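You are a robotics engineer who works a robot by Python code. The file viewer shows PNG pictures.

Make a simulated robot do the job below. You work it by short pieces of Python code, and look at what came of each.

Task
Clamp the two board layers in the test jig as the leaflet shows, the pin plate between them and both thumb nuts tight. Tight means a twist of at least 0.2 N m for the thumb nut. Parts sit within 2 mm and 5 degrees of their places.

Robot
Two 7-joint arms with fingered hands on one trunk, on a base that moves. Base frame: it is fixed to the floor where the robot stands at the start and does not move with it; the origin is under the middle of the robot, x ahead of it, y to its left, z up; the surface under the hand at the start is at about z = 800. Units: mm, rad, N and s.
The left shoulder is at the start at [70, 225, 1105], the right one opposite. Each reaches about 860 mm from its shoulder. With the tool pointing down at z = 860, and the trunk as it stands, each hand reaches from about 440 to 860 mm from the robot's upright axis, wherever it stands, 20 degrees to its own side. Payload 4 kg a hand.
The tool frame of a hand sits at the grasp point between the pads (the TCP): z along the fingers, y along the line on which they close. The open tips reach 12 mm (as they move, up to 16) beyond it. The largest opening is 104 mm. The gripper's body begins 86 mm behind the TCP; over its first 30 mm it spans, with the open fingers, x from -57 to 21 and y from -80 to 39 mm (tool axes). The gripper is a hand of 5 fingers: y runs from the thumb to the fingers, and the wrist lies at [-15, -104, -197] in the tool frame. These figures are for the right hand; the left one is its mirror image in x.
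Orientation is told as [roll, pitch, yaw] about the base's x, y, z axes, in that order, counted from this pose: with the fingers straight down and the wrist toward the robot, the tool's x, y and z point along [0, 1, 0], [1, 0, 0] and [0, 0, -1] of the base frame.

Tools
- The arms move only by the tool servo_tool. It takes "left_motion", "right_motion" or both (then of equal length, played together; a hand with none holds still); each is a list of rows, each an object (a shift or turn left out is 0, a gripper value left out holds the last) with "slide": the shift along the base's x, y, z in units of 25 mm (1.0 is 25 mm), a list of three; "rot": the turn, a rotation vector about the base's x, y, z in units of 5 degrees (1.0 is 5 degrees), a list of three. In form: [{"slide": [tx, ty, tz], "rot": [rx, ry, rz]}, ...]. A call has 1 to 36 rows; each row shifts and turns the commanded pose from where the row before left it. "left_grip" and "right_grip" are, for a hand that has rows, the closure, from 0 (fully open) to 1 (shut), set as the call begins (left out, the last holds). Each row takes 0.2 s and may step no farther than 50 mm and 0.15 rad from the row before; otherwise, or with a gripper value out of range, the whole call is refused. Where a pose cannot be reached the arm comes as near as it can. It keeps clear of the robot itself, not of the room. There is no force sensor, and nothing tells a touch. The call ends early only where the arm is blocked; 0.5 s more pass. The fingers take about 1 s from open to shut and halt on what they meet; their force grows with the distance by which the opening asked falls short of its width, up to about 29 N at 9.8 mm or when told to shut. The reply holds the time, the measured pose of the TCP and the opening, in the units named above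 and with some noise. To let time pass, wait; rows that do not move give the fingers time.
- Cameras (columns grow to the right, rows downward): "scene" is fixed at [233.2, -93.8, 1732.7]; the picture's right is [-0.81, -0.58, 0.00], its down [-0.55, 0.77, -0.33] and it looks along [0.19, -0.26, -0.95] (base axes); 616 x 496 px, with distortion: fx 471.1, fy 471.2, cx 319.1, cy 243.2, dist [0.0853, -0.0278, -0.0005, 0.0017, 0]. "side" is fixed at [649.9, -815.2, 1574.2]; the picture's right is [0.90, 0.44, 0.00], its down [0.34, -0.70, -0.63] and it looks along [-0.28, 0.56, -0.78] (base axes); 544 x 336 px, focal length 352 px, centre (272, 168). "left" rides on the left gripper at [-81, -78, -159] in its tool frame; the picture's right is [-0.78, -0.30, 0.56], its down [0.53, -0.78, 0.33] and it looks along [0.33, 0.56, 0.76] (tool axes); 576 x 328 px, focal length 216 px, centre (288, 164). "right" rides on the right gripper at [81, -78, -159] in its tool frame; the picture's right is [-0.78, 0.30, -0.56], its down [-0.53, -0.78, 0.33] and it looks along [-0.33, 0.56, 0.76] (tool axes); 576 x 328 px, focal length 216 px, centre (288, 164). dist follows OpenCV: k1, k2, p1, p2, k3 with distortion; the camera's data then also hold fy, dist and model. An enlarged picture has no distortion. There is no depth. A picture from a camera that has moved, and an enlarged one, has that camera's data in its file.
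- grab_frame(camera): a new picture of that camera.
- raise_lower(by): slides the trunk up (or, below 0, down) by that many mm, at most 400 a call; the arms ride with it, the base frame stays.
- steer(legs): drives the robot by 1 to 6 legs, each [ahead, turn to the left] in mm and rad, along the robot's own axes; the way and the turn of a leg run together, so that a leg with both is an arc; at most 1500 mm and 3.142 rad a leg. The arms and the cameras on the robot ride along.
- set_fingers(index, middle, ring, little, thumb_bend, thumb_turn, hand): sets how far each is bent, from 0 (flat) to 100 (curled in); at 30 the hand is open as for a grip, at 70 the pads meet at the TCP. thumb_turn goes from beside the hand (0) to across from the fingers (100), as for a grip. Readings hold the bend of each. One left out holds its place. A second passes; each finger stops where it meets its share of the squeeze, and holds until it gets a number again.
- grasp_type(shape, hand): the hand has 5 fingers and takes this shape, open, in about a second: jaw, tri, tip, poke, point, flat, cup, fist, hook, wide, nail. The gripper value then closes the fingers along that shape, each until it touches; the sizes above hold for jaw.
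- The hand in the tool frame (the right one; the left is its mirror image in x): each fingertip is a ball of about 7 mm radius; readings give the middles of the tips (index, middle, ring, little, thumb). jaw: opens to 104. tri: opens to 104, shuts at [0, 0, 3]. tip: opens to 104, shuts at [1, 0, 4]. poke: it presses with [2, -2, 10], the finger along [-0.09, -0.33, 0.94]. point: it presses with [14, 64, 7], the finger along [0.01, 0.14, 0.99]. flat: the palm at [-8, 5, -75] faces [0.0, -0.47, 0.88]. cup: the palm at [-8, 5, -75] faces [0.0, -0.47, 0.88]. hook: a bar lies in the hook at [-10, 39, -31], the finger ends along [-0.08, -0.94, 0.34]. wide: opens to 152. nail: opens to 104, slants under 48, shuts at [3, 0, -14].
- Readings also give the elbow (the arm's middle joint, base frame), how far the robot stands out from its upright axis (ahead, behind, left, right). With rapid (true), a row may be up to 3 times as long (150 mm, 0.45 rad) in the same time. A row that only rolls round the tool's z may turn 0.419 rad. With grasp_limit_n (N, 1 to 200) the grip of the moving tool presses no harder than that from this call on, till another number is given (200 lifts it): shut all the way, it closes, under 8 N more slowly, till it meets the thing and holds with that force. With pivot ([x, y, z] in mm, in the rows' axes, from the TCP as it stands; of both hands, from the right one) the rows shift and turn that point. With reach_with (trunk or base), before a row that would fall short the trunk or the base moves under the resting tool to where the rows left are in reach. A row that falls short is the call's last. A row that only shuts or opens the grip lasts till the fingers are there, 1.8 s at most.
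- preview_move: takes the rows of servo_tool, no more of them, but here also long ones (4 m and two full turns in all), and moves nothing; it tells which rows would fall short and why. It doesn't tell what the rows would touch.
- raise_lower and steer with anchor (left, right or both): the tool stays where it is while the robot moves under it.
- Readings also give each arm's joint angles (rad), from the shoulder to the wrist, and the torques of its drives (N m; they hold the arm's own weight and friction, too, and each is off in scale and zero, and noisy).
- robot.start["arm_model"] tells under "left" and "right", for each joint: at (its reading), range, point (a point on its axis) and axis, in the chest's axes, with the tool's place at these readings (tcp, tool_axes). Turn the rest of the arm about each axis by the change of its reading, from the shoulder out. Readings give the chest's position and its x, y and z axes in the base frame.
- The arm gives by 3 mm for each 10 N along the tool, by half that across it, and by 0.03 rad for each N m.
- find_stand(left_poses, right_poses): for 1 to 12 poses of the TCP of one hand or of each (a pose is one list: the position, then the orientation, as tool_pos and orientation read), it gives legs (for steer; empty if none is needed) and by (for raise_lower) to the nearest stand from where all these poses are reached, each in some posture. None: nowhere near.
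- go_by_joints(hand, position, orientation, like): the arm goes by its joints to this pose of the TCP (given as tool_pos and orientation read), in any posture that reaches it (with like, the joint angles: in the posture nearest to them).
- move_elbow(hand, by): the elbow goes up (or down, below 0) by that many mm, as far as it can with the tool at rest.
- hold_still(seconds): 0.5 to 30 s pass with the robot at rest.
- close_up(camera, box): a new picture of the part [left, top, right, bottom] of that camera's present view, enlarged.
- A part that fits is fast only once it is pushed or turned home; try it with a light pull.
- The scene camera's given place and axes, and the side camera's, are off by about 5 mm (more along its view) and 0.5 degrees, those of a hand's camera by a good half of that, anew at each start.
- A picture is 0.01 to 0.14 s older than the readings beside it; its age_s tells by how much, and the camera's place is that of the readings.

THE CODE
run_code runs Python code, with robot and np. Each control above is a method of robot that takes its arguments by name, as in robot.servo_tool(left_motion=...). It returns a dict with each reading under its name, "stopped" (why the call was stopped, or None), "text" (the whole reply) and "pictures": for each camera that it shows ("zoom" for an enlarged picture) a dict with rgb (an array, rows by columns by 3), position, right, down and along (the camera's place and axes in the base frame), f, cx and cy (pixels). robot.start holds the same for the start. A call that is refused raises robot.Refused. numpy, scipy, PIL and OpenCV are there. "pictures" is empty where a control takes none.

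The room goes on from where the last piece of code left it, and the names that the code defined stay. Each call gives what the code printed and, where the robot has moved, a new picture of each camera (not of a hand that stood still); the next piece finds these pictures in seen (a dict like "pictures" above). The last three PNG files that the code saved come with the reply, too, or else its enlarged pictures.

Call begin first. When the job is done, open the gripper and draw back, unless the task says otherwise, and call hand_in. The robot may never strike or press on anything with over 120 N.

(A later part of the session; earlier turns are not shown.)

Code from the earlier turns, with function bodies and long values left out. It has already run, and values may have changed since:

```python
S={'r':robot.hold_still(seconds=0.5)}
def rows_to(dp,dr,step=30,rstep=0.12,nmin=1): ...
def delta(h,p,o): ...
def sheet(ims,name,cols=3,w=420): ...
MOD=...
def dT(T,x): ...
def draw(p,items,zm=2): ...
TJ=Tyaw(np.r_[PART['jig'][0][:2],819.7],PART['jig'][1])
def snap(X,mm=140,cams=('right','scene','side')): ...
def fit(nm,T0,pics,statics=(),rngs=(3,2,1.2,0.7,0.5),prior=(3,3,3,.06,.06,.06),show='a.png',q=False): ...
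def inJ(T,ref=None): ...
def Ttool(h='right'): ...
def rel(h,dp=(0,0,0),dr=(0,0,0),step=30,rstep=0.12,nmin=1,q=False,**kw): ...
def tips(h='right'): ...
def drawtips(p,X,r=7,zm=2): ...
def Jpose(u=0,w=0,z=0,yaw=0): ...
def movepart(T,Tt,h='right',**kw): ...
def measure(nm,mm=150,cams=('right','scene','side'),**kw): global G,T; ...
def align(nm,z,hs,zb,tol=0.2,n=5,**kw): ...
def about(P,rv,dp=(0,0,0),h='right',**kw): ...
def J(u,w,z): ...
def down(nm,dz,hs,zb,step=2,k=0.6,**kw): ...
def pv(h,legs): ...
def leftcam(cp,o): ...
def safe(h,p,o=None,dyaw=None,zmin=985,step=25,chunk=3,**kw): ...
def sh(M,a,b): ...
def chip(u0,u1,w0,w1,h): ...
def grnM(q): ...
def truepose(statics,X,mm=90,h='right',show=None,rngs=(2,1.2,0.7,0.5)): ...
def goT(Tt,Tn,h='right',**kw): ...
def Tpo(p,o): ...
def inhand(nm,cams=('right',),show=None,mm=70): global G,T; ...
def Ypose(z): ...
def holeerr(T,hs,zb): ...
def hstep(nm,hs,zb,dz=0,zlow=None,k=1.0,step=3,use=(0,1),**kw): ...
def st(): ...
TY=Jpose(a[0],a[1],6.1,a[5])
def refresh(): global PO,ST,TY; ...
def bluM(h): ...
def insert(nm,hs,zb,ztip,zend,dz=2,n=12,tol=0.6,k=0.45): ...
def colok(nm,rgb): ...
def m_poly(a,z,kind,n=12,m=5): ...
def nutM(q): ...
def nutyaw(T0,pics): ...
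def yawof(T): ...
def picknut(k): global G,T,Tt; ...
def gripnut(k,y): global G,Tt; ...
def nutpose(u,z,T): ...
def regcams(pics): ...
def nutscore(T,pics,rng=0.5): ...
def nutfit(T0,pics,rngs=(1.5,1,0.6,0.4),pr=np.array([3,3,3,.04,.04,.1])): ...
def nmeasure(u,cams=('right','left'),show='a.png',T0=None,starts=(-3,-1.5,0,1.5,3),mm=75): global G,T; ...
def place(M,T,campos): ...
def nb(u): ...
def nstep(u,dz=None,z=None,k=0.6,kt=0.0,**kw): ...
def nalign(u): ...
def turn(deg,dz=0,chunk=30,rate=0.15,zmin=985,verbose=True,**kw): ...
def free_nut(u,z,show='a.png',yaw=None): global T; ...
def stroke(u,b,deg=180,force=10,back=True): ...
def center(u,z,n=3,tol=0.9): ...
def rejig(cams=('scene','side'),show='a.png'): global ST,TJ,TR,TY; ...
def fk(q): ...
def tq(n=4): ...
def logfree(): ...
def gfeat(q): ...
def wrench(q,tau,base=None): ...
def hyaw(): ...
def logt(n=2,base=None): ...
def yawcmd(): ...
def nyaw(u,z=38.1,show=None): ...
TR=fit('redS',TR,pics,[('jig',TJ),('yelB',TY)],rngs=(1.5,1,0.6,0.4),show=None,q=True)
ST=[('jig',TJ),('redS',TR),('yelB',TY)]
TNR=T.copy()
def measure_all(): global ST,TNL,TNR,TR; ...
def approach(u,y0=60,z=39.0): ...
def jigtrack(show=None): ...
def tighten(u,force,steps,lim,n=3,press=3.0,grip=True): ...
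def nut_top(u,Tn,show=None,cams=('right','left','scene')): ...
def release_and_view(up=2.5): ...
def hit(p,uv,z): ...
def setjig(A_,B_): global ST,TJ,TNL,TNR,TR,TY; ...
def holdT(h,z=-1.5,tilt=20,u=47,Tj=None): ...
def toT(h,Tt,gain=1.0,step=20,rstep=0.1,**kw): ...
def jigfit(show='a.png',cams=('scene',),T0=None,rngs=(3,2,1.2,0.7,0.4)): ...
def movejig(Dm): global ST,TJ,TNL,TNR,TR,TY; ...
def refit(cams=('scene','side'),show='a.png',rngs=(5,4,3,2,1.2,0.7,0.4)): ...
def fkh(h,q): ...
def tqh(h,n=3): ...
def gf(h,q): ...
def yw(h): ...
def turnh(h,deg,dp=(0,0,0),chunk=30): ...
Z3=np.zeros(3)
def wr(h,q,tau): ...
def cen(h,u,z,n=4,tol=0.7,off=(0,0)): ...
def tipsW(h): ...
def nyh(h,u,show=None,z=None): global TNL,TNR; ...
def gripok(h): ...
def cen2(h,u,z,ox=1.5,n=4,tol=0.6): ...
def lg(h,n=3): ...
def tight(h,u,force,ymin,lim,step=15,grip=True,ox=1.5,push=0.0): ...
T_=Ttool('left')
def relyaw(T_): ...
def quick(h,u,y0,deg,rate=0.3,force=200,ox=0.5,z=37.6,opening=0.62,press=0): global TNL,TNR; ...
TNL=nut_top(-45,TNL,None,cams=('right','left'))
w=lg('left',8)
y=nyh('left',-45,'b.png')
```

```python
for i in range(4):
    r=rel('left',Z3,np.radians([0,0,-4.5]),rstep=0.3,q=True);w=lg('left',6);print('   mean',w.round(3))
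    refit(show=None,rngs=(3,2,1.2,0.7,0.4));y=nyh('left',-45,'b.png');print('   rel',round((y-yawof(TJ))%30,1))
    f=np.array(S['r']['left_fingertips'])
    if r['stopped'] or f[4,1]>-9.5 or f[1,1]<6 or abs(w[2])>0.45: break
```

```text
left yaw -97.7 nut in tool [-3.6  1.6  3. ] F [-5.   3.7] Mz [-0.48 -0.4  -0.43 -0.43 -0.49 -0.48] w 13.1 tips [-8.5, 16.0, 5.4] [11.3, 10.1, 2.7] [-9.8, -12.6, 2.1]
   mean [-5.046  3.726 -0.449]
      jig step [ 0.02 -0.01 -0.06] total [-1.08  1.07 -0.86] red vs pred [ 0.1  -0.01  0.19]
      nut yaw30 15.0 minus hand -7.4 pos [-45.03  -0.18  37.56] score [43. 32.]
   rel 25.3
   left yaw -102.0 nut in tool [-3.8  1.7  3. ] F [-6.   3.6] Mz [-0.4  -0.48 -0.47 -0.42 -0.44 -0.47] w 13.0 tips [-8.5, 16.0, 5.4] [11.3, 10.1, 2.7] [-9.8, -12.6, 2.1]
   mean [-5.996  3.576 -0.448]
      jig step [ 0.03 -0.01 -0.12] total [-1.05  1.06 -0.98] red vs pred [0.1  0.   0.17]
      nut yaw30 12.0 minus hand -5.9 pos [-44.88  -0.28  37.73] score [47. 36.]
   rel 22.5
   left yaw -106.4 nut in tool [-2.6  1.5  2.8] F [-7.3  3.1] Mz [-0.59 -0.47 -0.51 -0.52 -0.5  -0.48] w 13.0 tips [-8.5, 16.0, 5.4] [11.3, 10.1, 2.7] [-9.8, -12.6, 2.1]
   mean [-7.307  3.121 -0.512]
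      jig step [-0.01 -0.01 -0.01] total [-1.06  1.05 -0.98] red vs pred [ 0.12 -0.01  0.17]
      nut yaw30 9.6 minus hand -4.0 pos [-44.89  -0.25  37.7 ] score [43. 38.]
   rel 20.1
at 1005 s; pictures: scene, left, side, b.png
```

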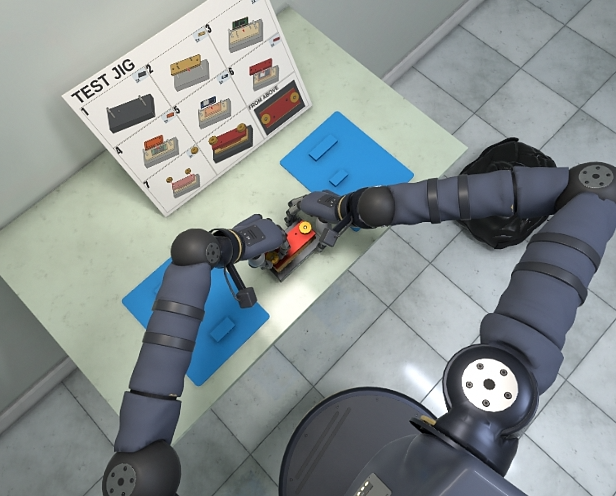

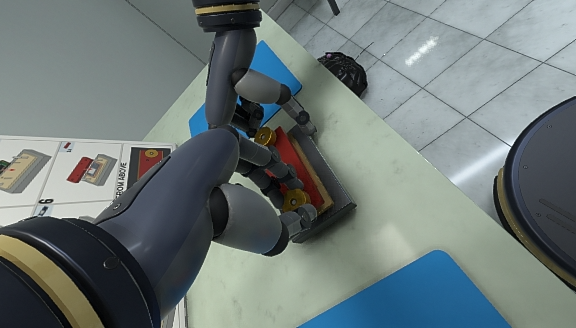

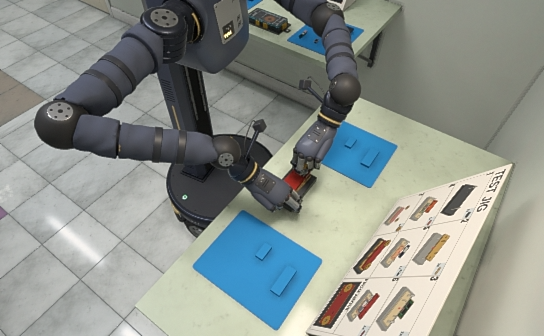

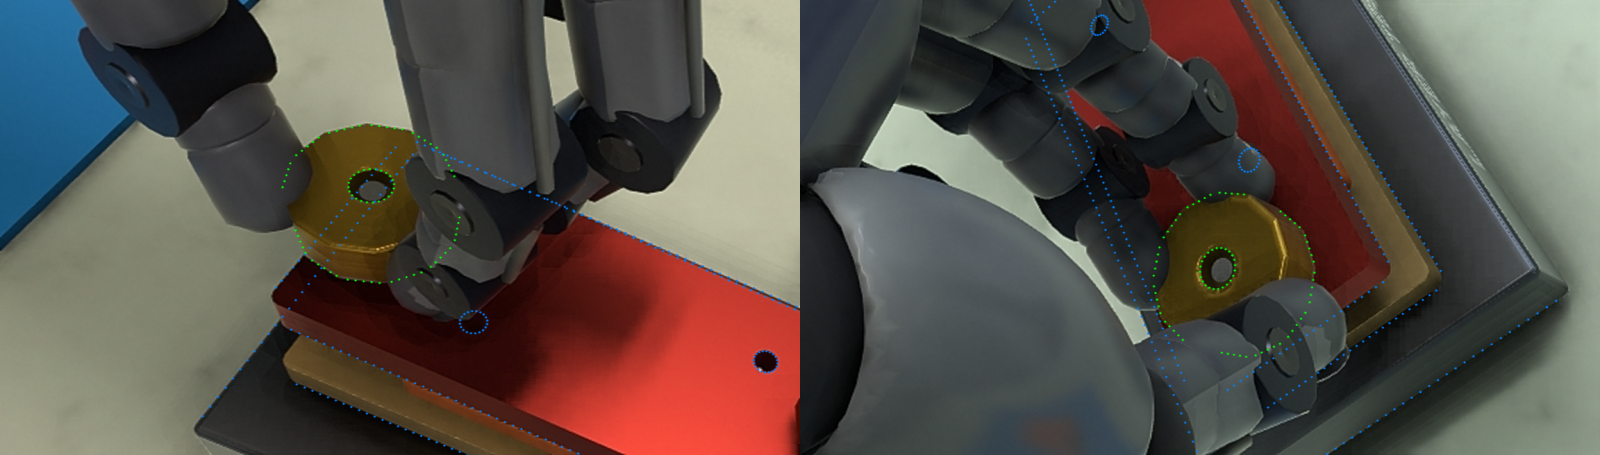

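```python
rel('left',[0,0,1.5],q=True,nmin=2,left_grip=0.6);lg('left',4)
rel('left',[0,0,35],q=True,step=10)
turnh('left',-70-yw('left'))
safe('left',J(-110,0,120),dyaw=0)
refit()
TNL=nut_top(-45,dT(TNL,np.r_[0,0,0,0,0,np.radians(-5)]),'b.png');print(relyaw(TNL))
TNR=nut_top(45,TNR,None);print(relyaw(TNR))
```

```text
left yaw -107.5 nut in tool [0.6 0.5 7.4] F [-0.2 -0.1] Mz [ 0.08  0.05  0.17 -0.06] w 40.5 tips [-8.0, 28.0, 3.4] [8.9, 27.8, 4.2] [-1.5, -28.9, 3.0]
left [483.6, -196.4, 939.6] [ -0.29   0.06 -69.9 ] w 40.2 q [1.641, 0.019, -1.555, 1.449, 1.489, -0.969, 0.258] stop None t 1013.4
  elbows [[396, 182, 1119], [399, 211, 1127]]
      jig step [-0.01 -0.21  0.22] total [-1.07  0.84 -0.77] red vs pred [0.09 0.04 0.1 ]
   nut -45 yaw30 [9.5, 9.7, 9.7, 9.8, 10.2] [135. 139. 139. 139. 138.] z 37.57
19.936224565613962
   nut 45 yaw30 [13.1, 13.3, 13.4, 13.4, 13.5] [138. 139. 139. 139. 139.] z 37.38
23.67537441527223
at 1013 s; pictures: scene, left, side, a.png, b.png
```

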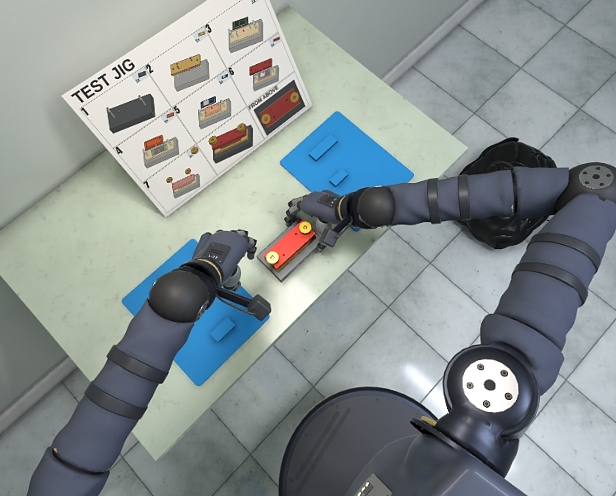

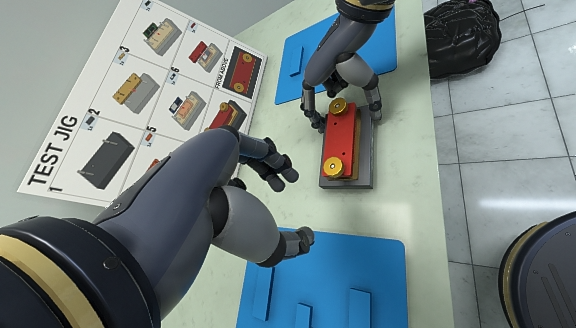

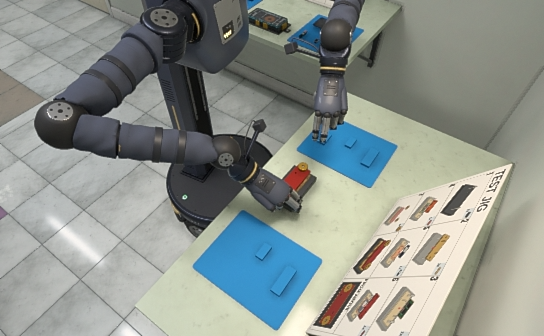

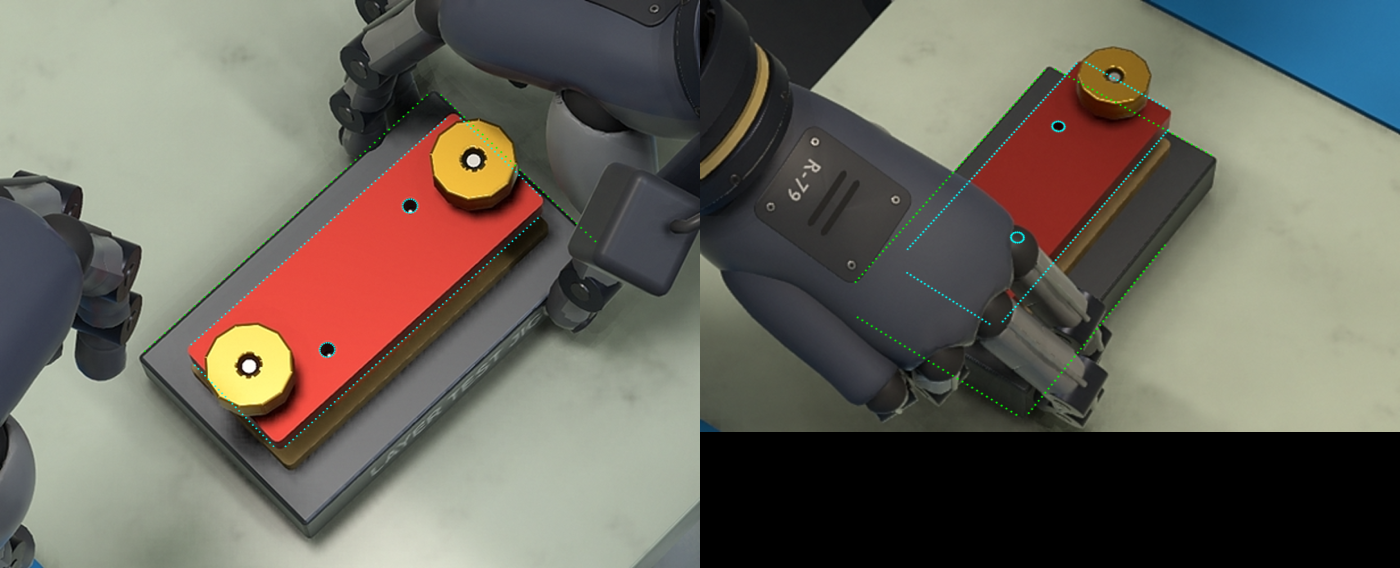

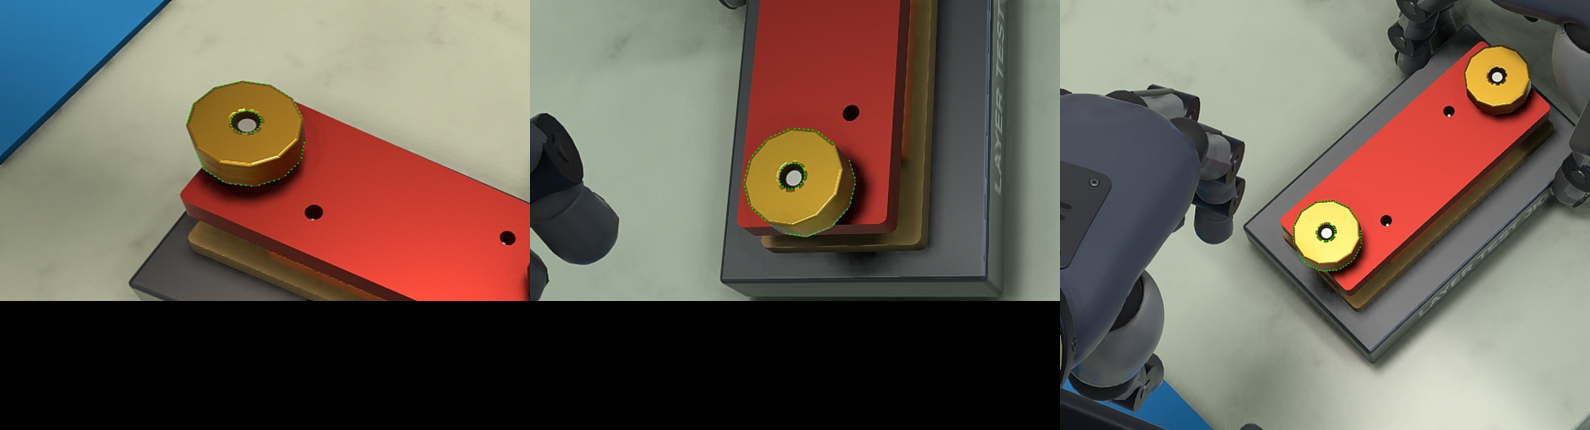

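```python
rel('right',[0,0,2],q=True,nmin=2,right_grip=0.1)
rel('right',[0,0,70],q=True,step=12)
safe('right',J(120,0,110),[0,0,40])
rel('right',right_grip=0.6,q=True,nmin=2)
refit(show=None)
Tt=holdT('left',z=90,u=55)
dp,dr=delta('left',Tt[:3,3],Tt[:3,:3]);print(robot.preview_move(left_motion=rows_to(dp,dr,25,0.1,1)+rows_to(np.array([0,-10,-92.]),Z3,25,0.1,1))['text'].split('\n')[0])
ok=safe('left',Tt[:3,3],Tt[:3,:3])
toT('left',holdT('left',z=75,u=45),left_grip=0.08)
toT('left',holdT('left',z=30,u=45))
pics=snap(J(-40,0,10),150,('right','left','scene','side'))
sheet([p['rgb'] for p in pics],'a.png',cols=2,w=750)
```

```text
right [445.6, -423.9, 930.5] [ 0.11 -0.11 39.94] w 93.5 q [1.417, 1.634, -1.342, 1.869, 1.913, -1.066, -0.529] stop None t 1019.9
  elbows [[57, -555, 1104], [57, -552, 1106], [63, -554, 1105], [73, -554, 1104]]
      jig step [ 0.15  0.   -0.02] total [-0.93  0.84 -0.79] red vs pred [ 0.02 -0.02  0.07]
every row is in reach
left [473.3, -248.2, 909.2] [-19.6   0.  -10.2] w 40.2 q [1.534, -0.136, -1.58, 1.525, 0.88, -1.241, 1.714] stop None t 1025.7
  elbows [[397, 207, 1129], [397, 198, 1125], [396, 179, 1105], [395, 161, 1094]]
   left err uwz [ 1.3  1.6 -1.9] rot [-0.  -0.1 -0.1] elbow [ 395.  149. 1082.] w 96.1 stop None
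   left err uwz [-2.1  0.8  0.2] rot [ 0.  -0.1  0.2] elbow [ 388.  153. 1047.] w 97.0 stop None
at 1028 s; pictures: scene, right, left, side, a.png
```

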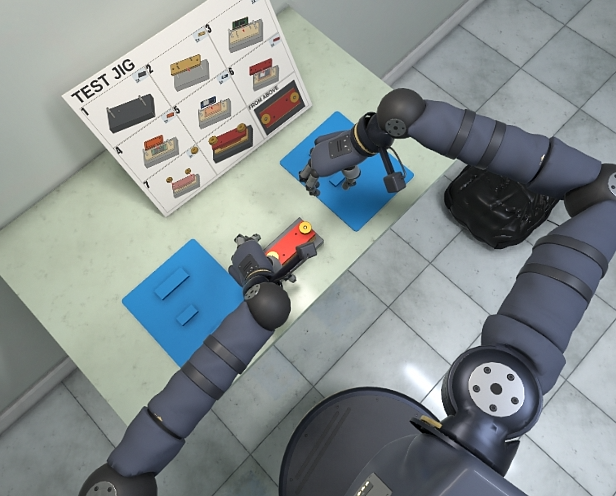

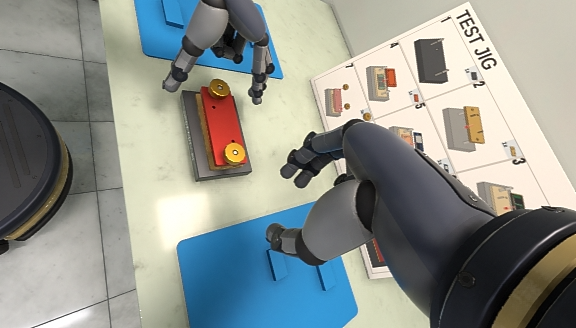

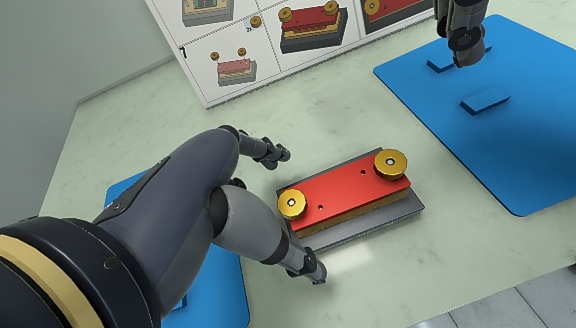

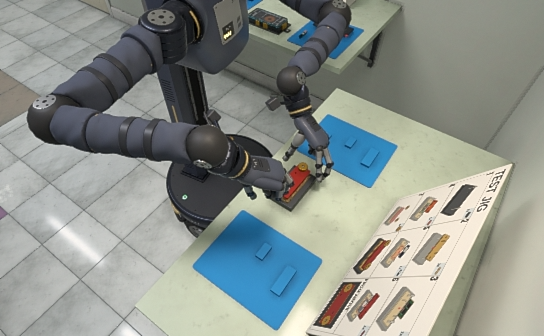

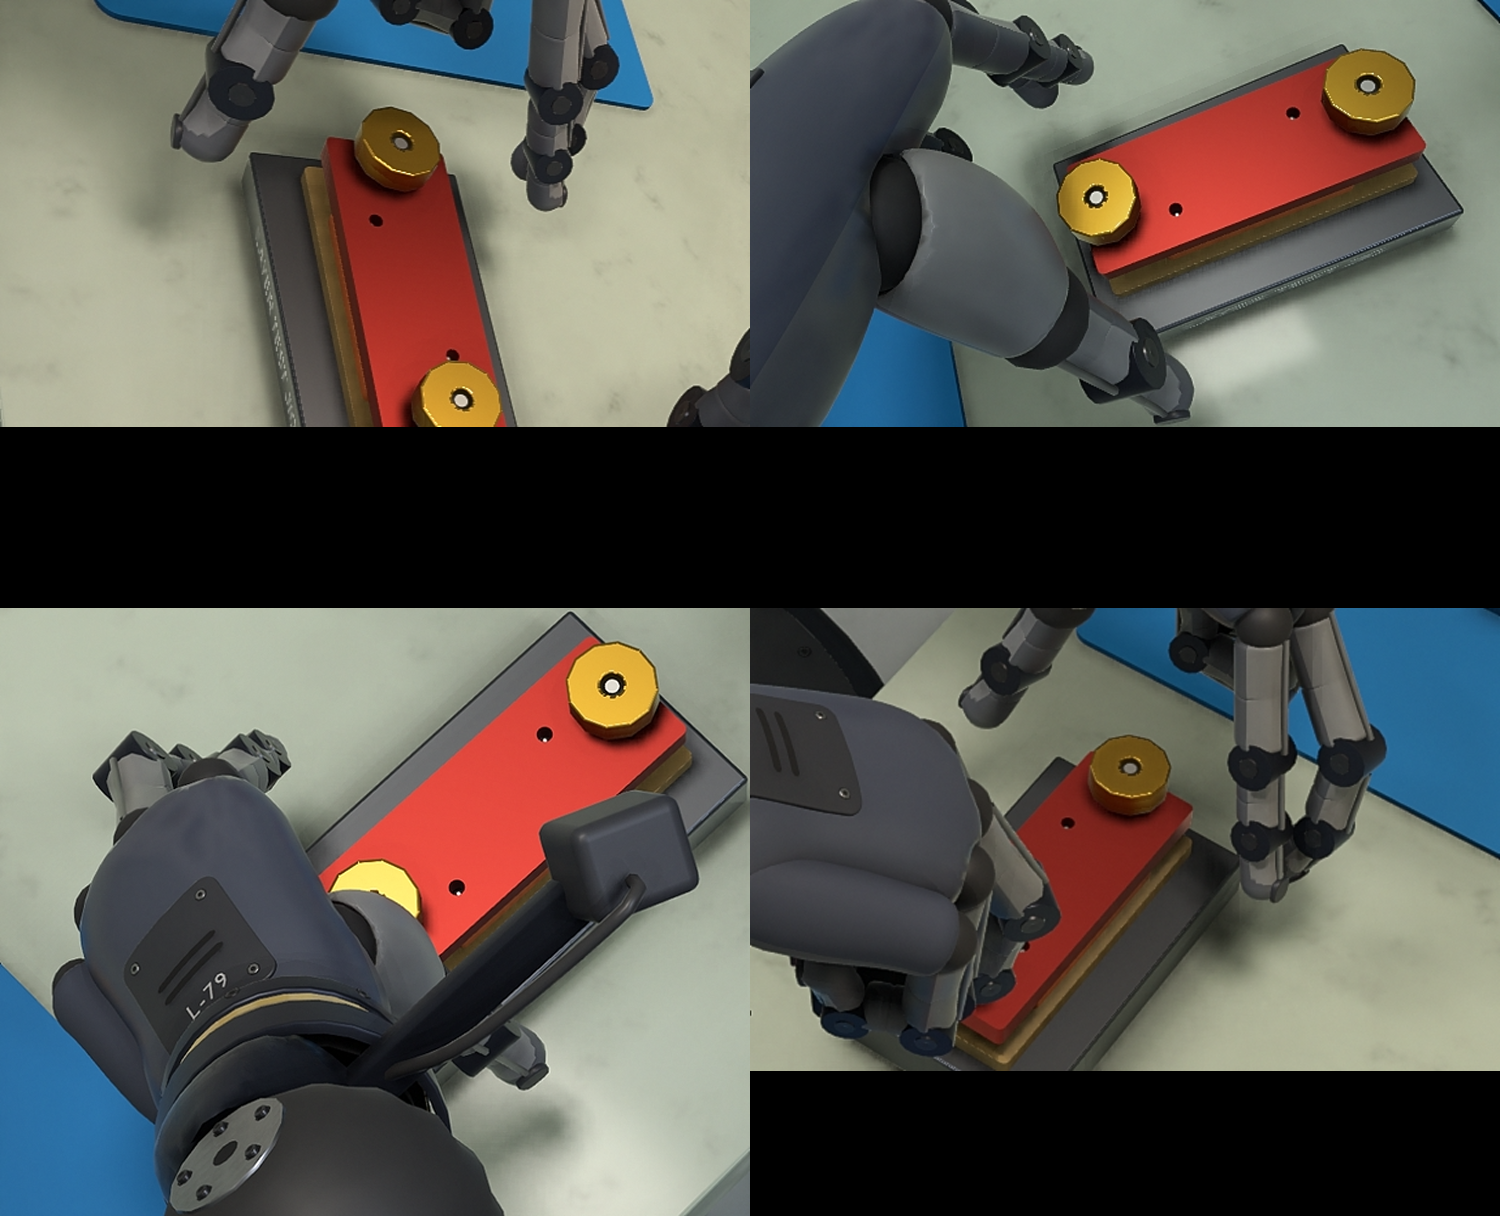

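```python
toT('left',holdT('left',z=8,u=45),step=8)
toT('left',holdT('left',z=-0.8,u=45),gain=0.85,step=4)
toT('left',holdT('left',z=-1.3,u=45),gain=0.5,step=4)
toT('left',holdT('left',z=-1.3,u=45),gain=0.5,step=4)
r=rel('left',left_grip=1.0,grasp_limit_n=200,q=True);print(r['left_width'],r['left_fingertips'])
rel('left',[0,0,-1.5],q=True,nmin=2);print(inJ(Ttool('left')))
refit(show=None)
safe('right',J(60,0,85),[0,0,73])
for a in (20,31,40):
    print(a,robot.preview_move(right_motion=rows_to(J(45,0,38)-Ttool()[:3,3],np.radians([0,0,a]),25,0.1,1))['text'].split('\n')[0])
print('back',robot.preview_move(right_motion=rows_to(J(45,0,38)-Ttool()[:3,3],Z3,25,0.1,1)+rows_to(Z3,np.radians([0,0,-50]),25,0.1,1))['text'].split('\n')[0])
TNR=nut_top(45,TNR,'b.png',cams=('right','left'));print(relyaw(TNR))
```

```text
left err uwz [ 0.7 -1.   1.4] rot [-0.4  0.3  0.1] elbow [ 379.  147. 1019.] w 97.0 stop None
   left err uwz [ 1.5 -0.9  1.2] rot [-0.1  0.   0.1] elbow [ 378.  148. 1014.] w 97.0 stop None
   left err uwz [1.3 0.3 0. ] rot [-0.1 -0.  -0. ] elbow [ 378.  148. 1014.] w 97.0 stop None
   left err uwz [ 0.6  0.8 -0.2] rot [-0.1 -0.2  0.1] elbow [ 378.  149. 1015.] w 97.0 stop None
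85.3 [[-6.9, 42.8, 6.3], [8.9, 41.3, 3.2], [24.7, -7.0, -62.4], [35.1, -8.6, -66.8], [-0.1, -41.1, 4.4]]
[-44.329   0.846  -1.893   0.65  160.21    0.009]
      jig step [ 0.01  0.   -0.01] total [-0.92  0.84 -0.8 ] red vs pred [-0.01  0.01  0.08]
right [453.3, -364.4, 904.7] [ 0.   -0.11 73.05] w 41.5 q [1.363, 1.424, -1.349, 1.754, 2.091, -1.229, -1.038] stop None t 1035.6
  elbows [[98, -556, 1105], [137, -548, 1095]]
20 every row is in reach
31 every row is in reach
40 every row is in reach
back every row is in reach
   nut 45 yaw30 [12.8, 13.5, 13.6, 13.7, 14.0] [122. 120. 119. 120. 119.] z 37.7
23.07807664759789
at 1036 s; pictures: scene, right, left, side, b.png
```

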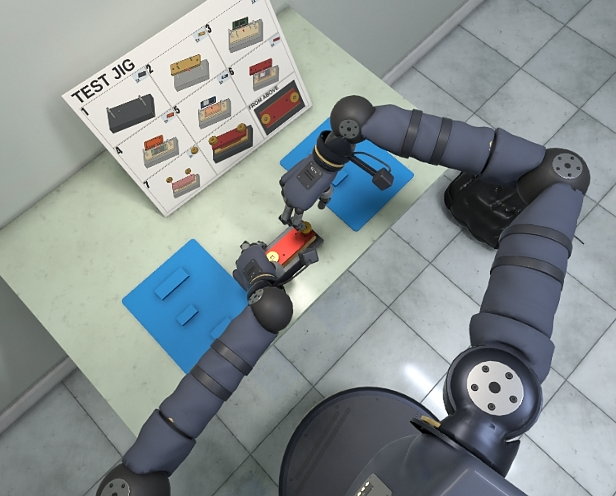

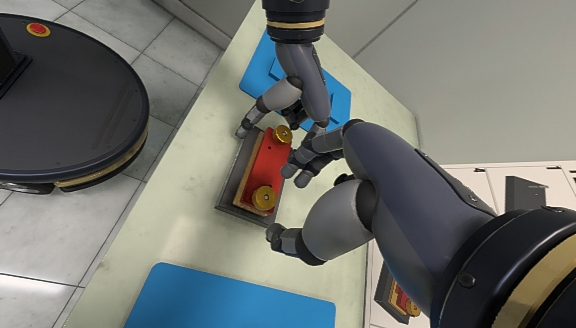

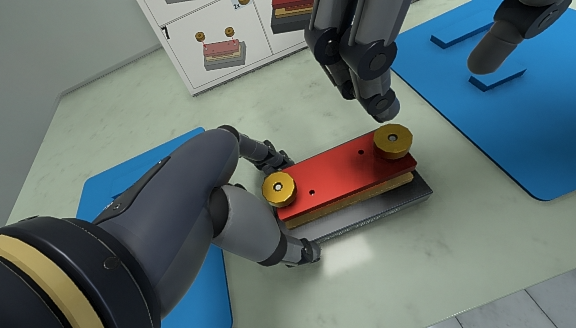

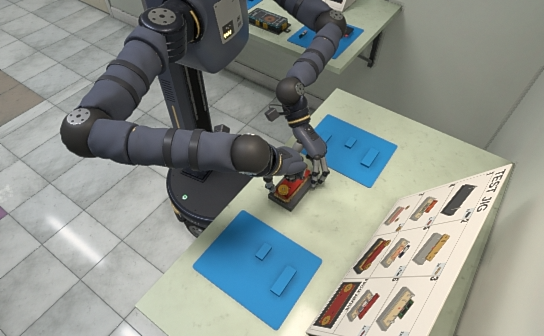

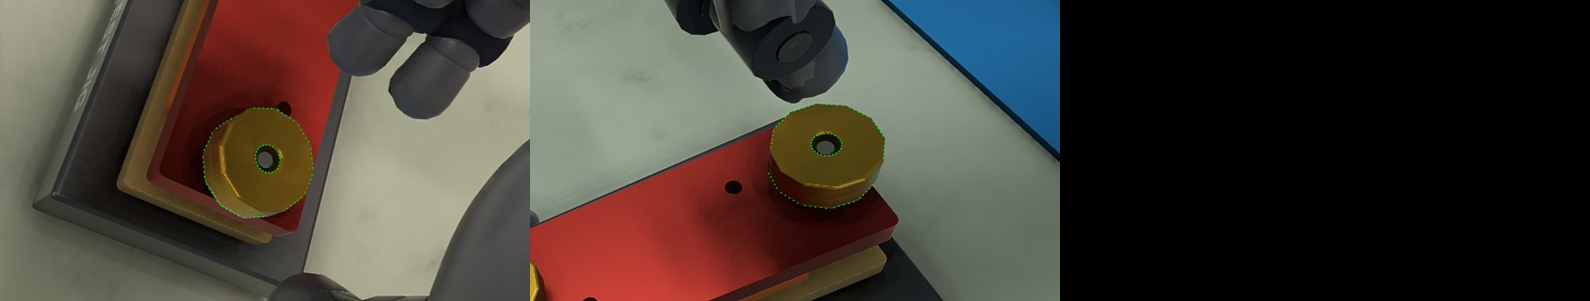

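```python
safe('right',J(45,0,62),[0,0,101])
cen('right',45,58)
rel('right',[0,0,-18],q=True,step=6)
cen2('right',45,38.2,ox=0.7)
w0=lg('right',6);print(w0,S['r']['left_width'],S['r']['left_fingertips'])
rel('right',q=True,right_grip=1.0,grasp_limit_n=200);lg('right',1)
r=rel('right',Z3,np.radians([0,0,-30]),rstep=0.4,q=True);w=lg('right',6);print('   mean',w.round(3))
refit(show=None,rngs=(3,2,1.2,0.7,0.4));y=nyh('right',45,'b.png');print('   rel',round((y-yawof(TJ))%30,1),'before',relyaw(TNR))
```

```text
right [457.5, -347.1, 881.5] [  0.    -0.06 101.24] w 41.5 q [1.323, 1.239, -1.335, 1.587, 2.133, -1.487, -1.456] stop None t 1037.5
  elbows [[162, -540, 1085], [193, -530, 1083]]
   centred, rest [ 0.3 -0.1 -0.6]
   centred, rest [ 0.3  0.5 -0.5]
   right yaw 101.1 nut in tool [-1.3  0.4  5.1] F [-0.1  0.1] Mz [ 0.01  0.    0.01 -0.01  0.01  0.01] w 41.5 tips [8.6, 27.5, 3.4] [-9.0, 27.7, 4.2] [-0.1, -29.0, 2.6]
[-0.081  0.122  0.004] 85.2 [[-6.9, 42.8, 6.3], [8.9, 41.3, 3.2], [24.3, -3.6, -65.7], [36.8, -6.1, -71.0], [-0.1, -41.1, 4.4]]
   right yaw 101.1 nut in tool [-1.3 -0.1  5.4] F [-0.2 -1.5] Mz [-0.04] w 20.5 tips [8.6, 13.7, 4.1] [-9.5, 16.5, 3.9] [0.2, -19.8, 3.2]
   right yaw 70.8 nut in tool [-0.5  2.2  5.3] F [0.2 2.5] Mz [-0.14  0.   -0.09 -0.02 -0.02 -0.01] w 14.9 tips [8.9, 13.1, 2.1] [-9.1, 14.0, 3.1] [-0.3, -15.4, 2.3]
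   mean [ 0.173  2.481 -0.046]
      jig step [0.13 0.22 0.18] total [-0.79  1.06 -0.62] red vs pred [-0.09  0.05  0.05]
      nut yaw30 2.0 minus hand -8.7 pos [44.89 -0.39 37.68] score [32. 33.]
   rel 12.1 before 23.078075964171695
at 1049 s; pictures: scene, right, side, b.png
```

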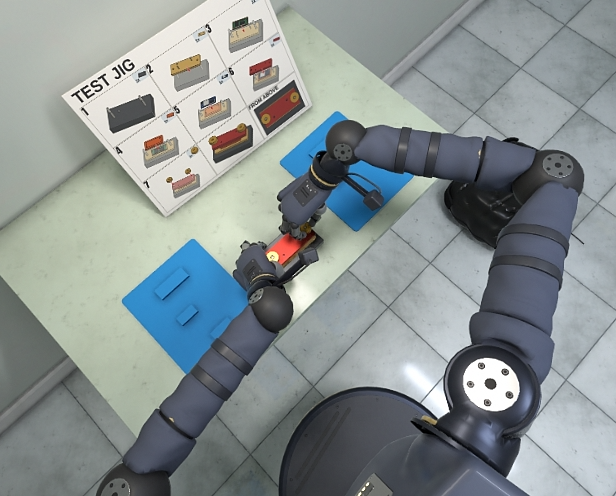

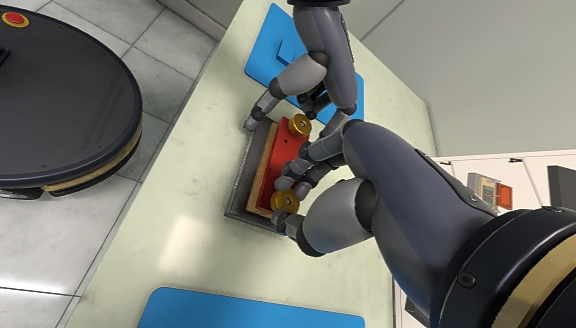

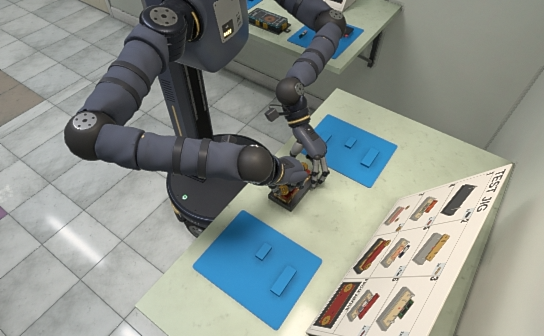

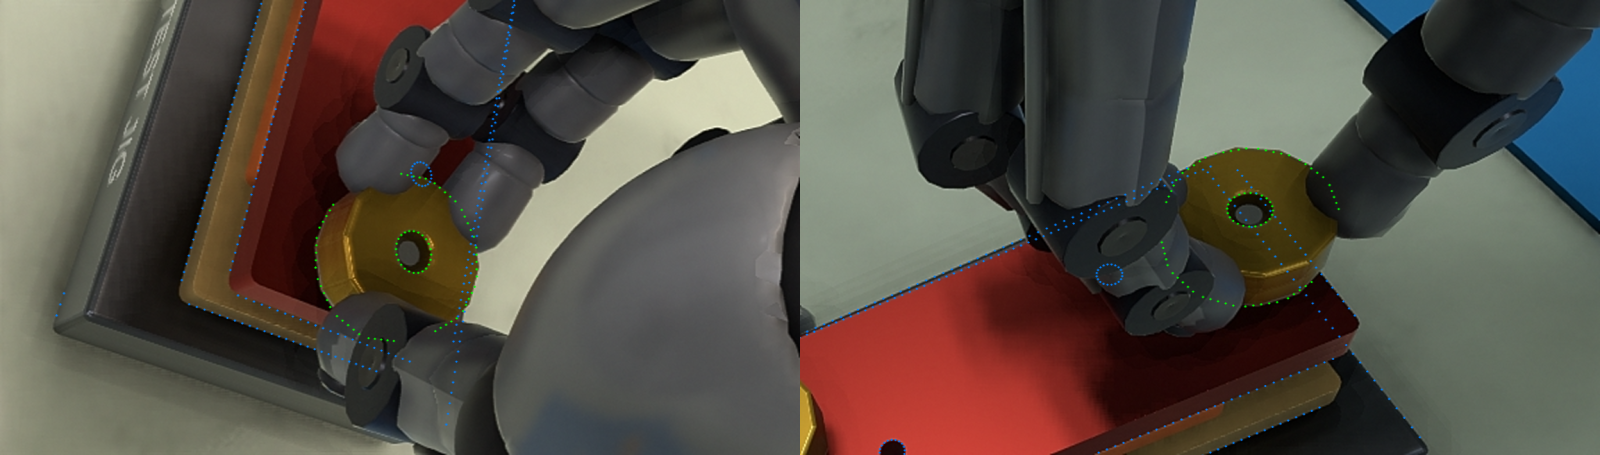

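```python
r=S['r'];print(r['left_bend'],r['left_width'],r['right_bend'],r['right_width'])
for i in range(6):
    r=rel('right',Z3,np.radians([0,0,-6]),rstep=0.3,q=True);w=lg('right',4);print('   mean',w.round(3))
    d=refit(show=None,rngs=(3,2,1.2,0.7,0.4));y=nyh('right',45,'b.png');print('   rel',round((y-yawof(TJ))%30,1))
    f=np.array(S['r']['right_fingertips'])
    if r['stopped'] or f[4,1]>-10.5 or min(f[0,1],f[1,1])<8.5 or abs(w[2])>0.42 or abs(d[5])>1: break
```

```text
[39.0, 43.0, 100.0, 100.0, 37.0, 99.0] 85.5 [66.0, 65.0, 100.0, 100.0, 62.0, 100.0] 14.9
   right yaw 65.3 nut in tool [-2.3  0.7  4.3] F [0.8 1.9] Mz [-0.02  0.02 -0.06  0.02] w 17.4 tips [9.3, 13.1, 3.3] [-10.2, 15.0, 3.0] [-2.3, -16.4, 2.7]
   mean [ 0.84   1.916 -0.011]
      jig step [ 0.   -0.01  0.02] total [-0.78  1.06 -0.59] red vs pred [-0.09  0.06  0.02]
      nut yaw30 21.3 minus hand -13.9 pos [44.97 -0.37 37.59] score [35. 37.]
   rel 1.4
   right yaw 59.4 nut in tool [-0.9 -0.1  5.9] F [3.5 0.6] Mz [-0.05 -0.03 -0.02  0.02] w 14.9 tips [10.3, 11.7, 2.9] [-6.2, 14.6, 2.2] [-0.6, -16.8, 1.4]
   mean [ 3.493  0.643 -0.02 ]
      jig step [-0.    0.02 -0.04] total [-0.79  1.07 -0.63] red vs pred [-0.1   0.03  0.05]
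      nut yaw30 15.2 minus hand -14.2 pos [44.89 -0.4  37.73] score [48. 47.]
   rel 25.3
   right yaw 53.6 nut in tool [-1.6  0.3  5.1] F [ 0.5 -0. ] Mz [-0.16 -0.23 -0.26 -0.27] w 15.3 tips [8.5, 11.8, 2.8] [-9.8, 15.9, 2.5] [-1.0, -15.9, 1.6]
   mean [ 0.488 -0.049 -0.227]
      jig step [ 0.01 -0.02  0.  ] total [-0.78  1.05 -0.62] red vs pred [-0.1   0.05  0.03]
      nut yaw30 14.0 minus hand -9.6 pos [44.93 -0.39 37.7 ] score [45. 47.]
   rel 24.1
   right yaw 47.4 nut in tool [-0.9 -5.4  5.5] F [ -0.6 -11.4] Mz [-0.06 -0.02 -0.06 -0.07] w 0.9 tips [8.3, 11.9, 5.0] [-7.9, 6.6, 3.9] [9.3, 7.6, -3.5]
   mean [ -0.594 -11.406  -0.055]
      jig step [ 2.94 -1.49 -1.71] total [ 2.15 -0.47 -2.33] red vs pred [-0.1   0.03  0.04]
      nut yaw30 11.4 minus hand -6.0 pos [44.89 -0.42 37.84] score [50. 22.]
   rel 23.2
at 1058 s; pictures: scene, right, side, b.png
```

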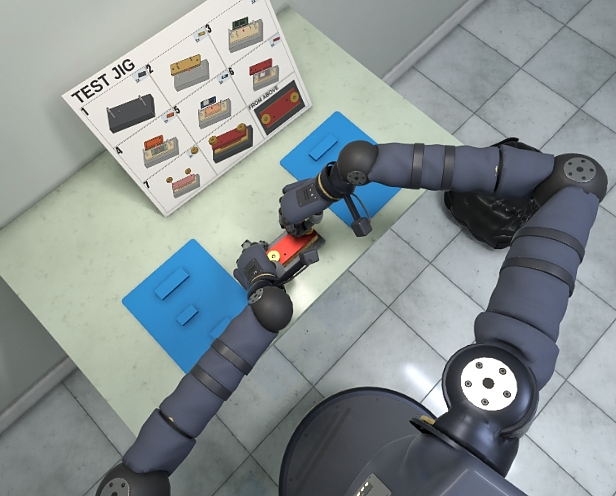

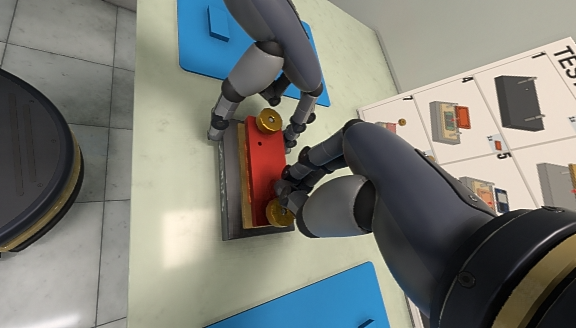

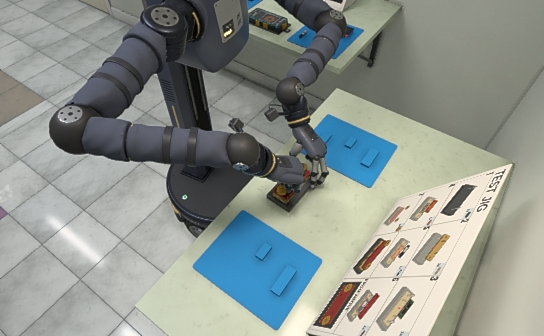

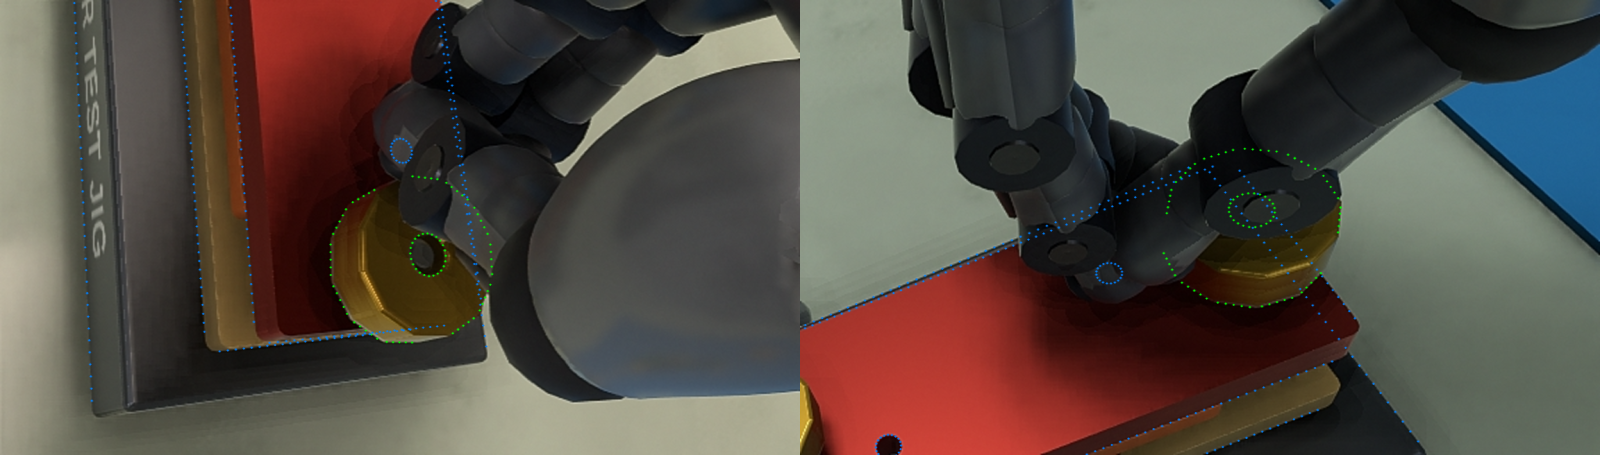

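```python
T_=Ttool('right')
rel('right',T_[:3,1]*12+[0,0,5],q=True,step=4);lg('right',1)
rel('right',[0,0,25],q=True,step=8)
rel('right',right_grip=0.6,q=True,nmin=2)
safe('right',J(70,0,85),[0,0,70])
refit()
pics=snap(J(0,0,15),140,('right','left','scene'))
TR=fit('redS',TR,pics,[('jig',TJ),('yelB',TY)],rngs=(1.5,1,0.6,0.4),show=None,q=True);print('red',inJ(TR))
ST=[('jig',TJ),('redS',TR),('yelB',TY)]
TNR=nut_top(45,Jpose(45,0,37.3,23.5-0) if False else TNR,'b.png');print(relyaw(TNR))
TNL=nut_top(-45,TNL,None);print(relyaw(TNL))
print(inJ(Ttool('left')),S['r']['left_width'],S['r']['left_fingertips'],S['r']['left_bend'])
```

```text
right yaw 47.3 nut in tool [  0.4 -16.7   9.7] F [ 1.2 -4.9] Mz [-0.1] w 0.0 tips [10.4, 10.7, 5.2] [-8.5, -1.7, 1.2] [7.6, 5.5, -2.5]
right [447.7, -376.2, 903.0] [ 0.06  0.06 69.67] w 41.1 q [1.262, 1.461, -1.258, 1.765, 2.077, -1.208, -1.016] stop None t 1063.7
  elbows [[119, -551, 1099], [122, -552, 1098]]
      jig step [-0.02 -0.    0.01] total [ 2.13 -0.48 -2.32] red vs pred [-0.04  0.    0.06]
red [ 0.456 -0.139 23.859 -0.126 -0.015 -0.66 ]
   nut 45 yaw30 [11.1, 11.9, 12.1, 12.2, 12.4] [152. 158. 158. 158. 158.] z 37.93
23.953233837716283
   nut -45 yaw30 [7.7, 7.8, 7.9, 8.1, 8.4] [137. 137. 138. 138. 138.] z 37.79
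20.23922679275762
[-46.661  -0.93   -1.689  -0.756 160.159   0.352] 85.7 [[-7.8, 44.1, 6.9], [8.5, 41.4, 3.7], [24.3, -3.6, -65.7], [36.8, -6.1, -71.0], [-0.6, -40.7, 4.5]] [38.0, 43.0, 100.0, 100.0, 37.0, 99.0]
at 1064 s; pictures: scene, right, side, a.png, b.png
```

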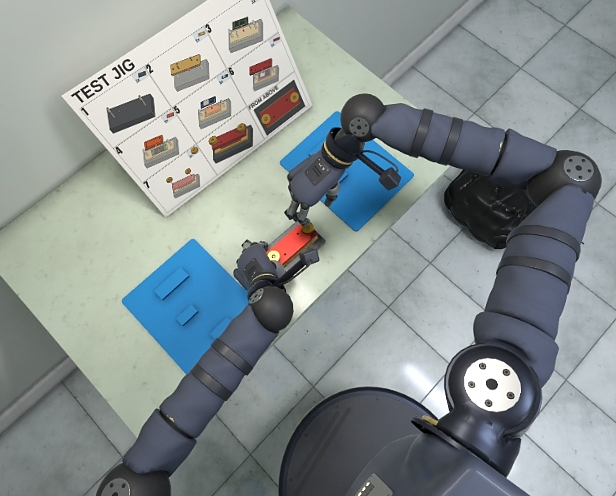

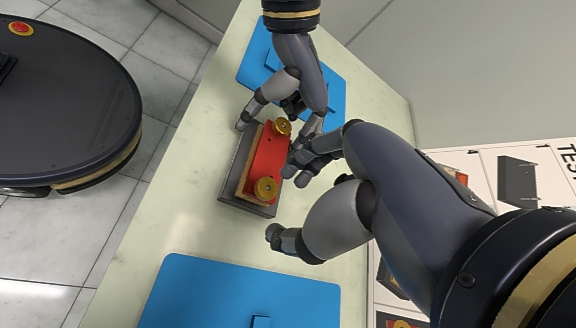

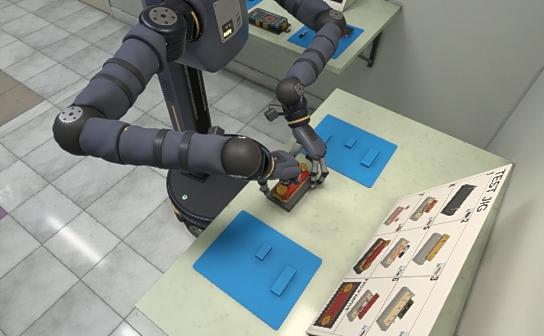

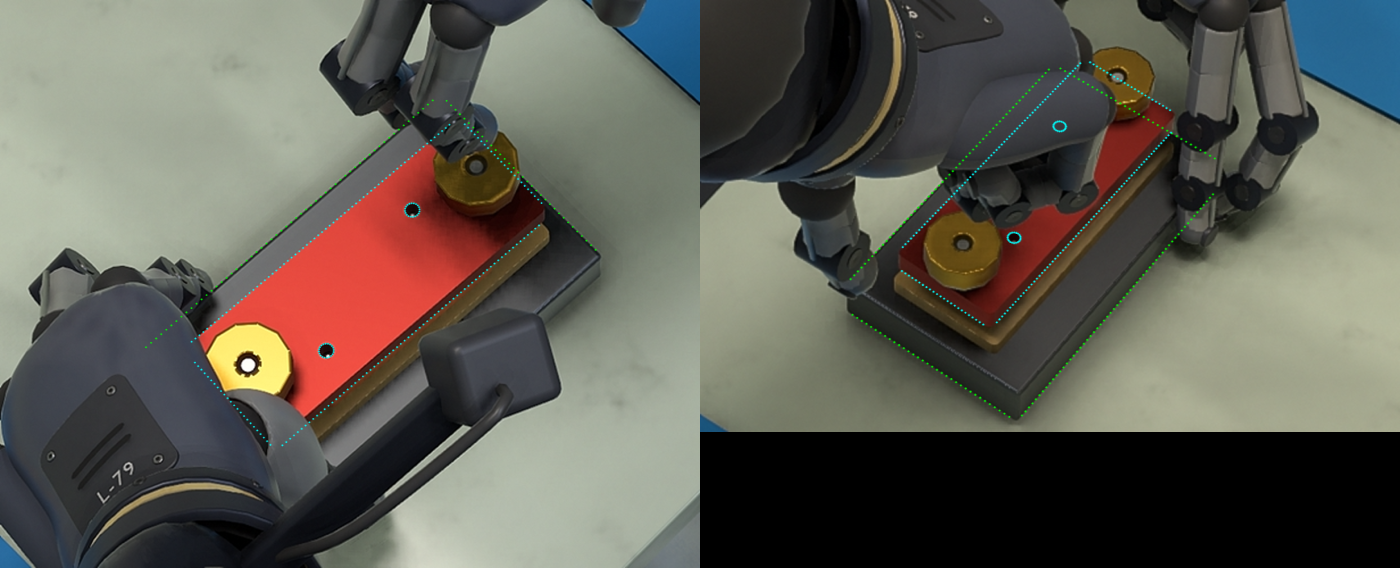

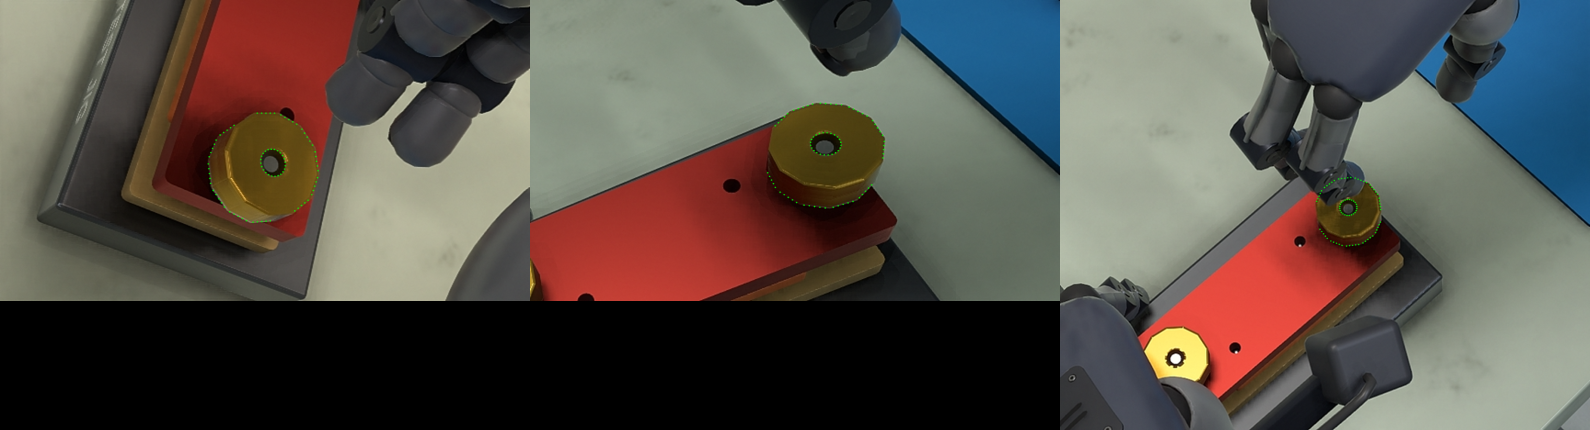

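```python
rel('left',[0,0,2.5],q=True,nmin=2,left_grip=0.12)
toT('left',holdT('left',z=0,u=44),gain=0.6,step=4)
toT('left',holdT('left',z=0,u=44),gain=0.5,step=4)
print(S['r']['left_fingertips'],S['r']['left_bend'])
r=rel('left',left_grip=1.0,grasp_limit_n=28,q=True)
S['r']=r=robot.hold_still(seconds=1);print(r['left_width'],r['left_fingertips'],r['left_bend'])
rel('left',[0,0,-1.5],q=True,nmin=2);print(inJ(Ttool('left')))
refit()
```

```text
left err uwz [-2.  -1.7 -0.3] rot [0.5 0.1 0.8] elbow [ 379.  145. 1019.] w 89.4 stop None
   left err uwz [-1.6  1.5 -0.5] rot [ 0.1 -0.2  0.4] elbow [ 375.  148. 1016.] w 87.1 stop None
[[-8.3, 40.8, 7.6], [8.8, 45.1, 4.8], [24.3, -3.6, -65.7], [36.8, -6.1, -71.0], [0.1, -44.0, 5.5]] [42.0, 41.0, 100.0, 100.0, 36.0, 99.0]
82.8 [[-7.8, 42.0, 5.9], [8.7, 42.0, 3.7], [25.8, -6.1, -64.1], [36.3, -7.1, -70.0], [0.2, -40.8, 4.6]] [42.0, 44.0, 100.0, 100.0, 37.0, 99.0]
[-44.675   0.811  -0.588  -0.114 159.875   0.24 ]
      jig step [ 0.01  0.   -0.01] total [ 2.14 -0.47 -2.34] red vs pred [ 0.13  0.06 -0.02]
at 1069 s; pictures: scene, side, a.png
```

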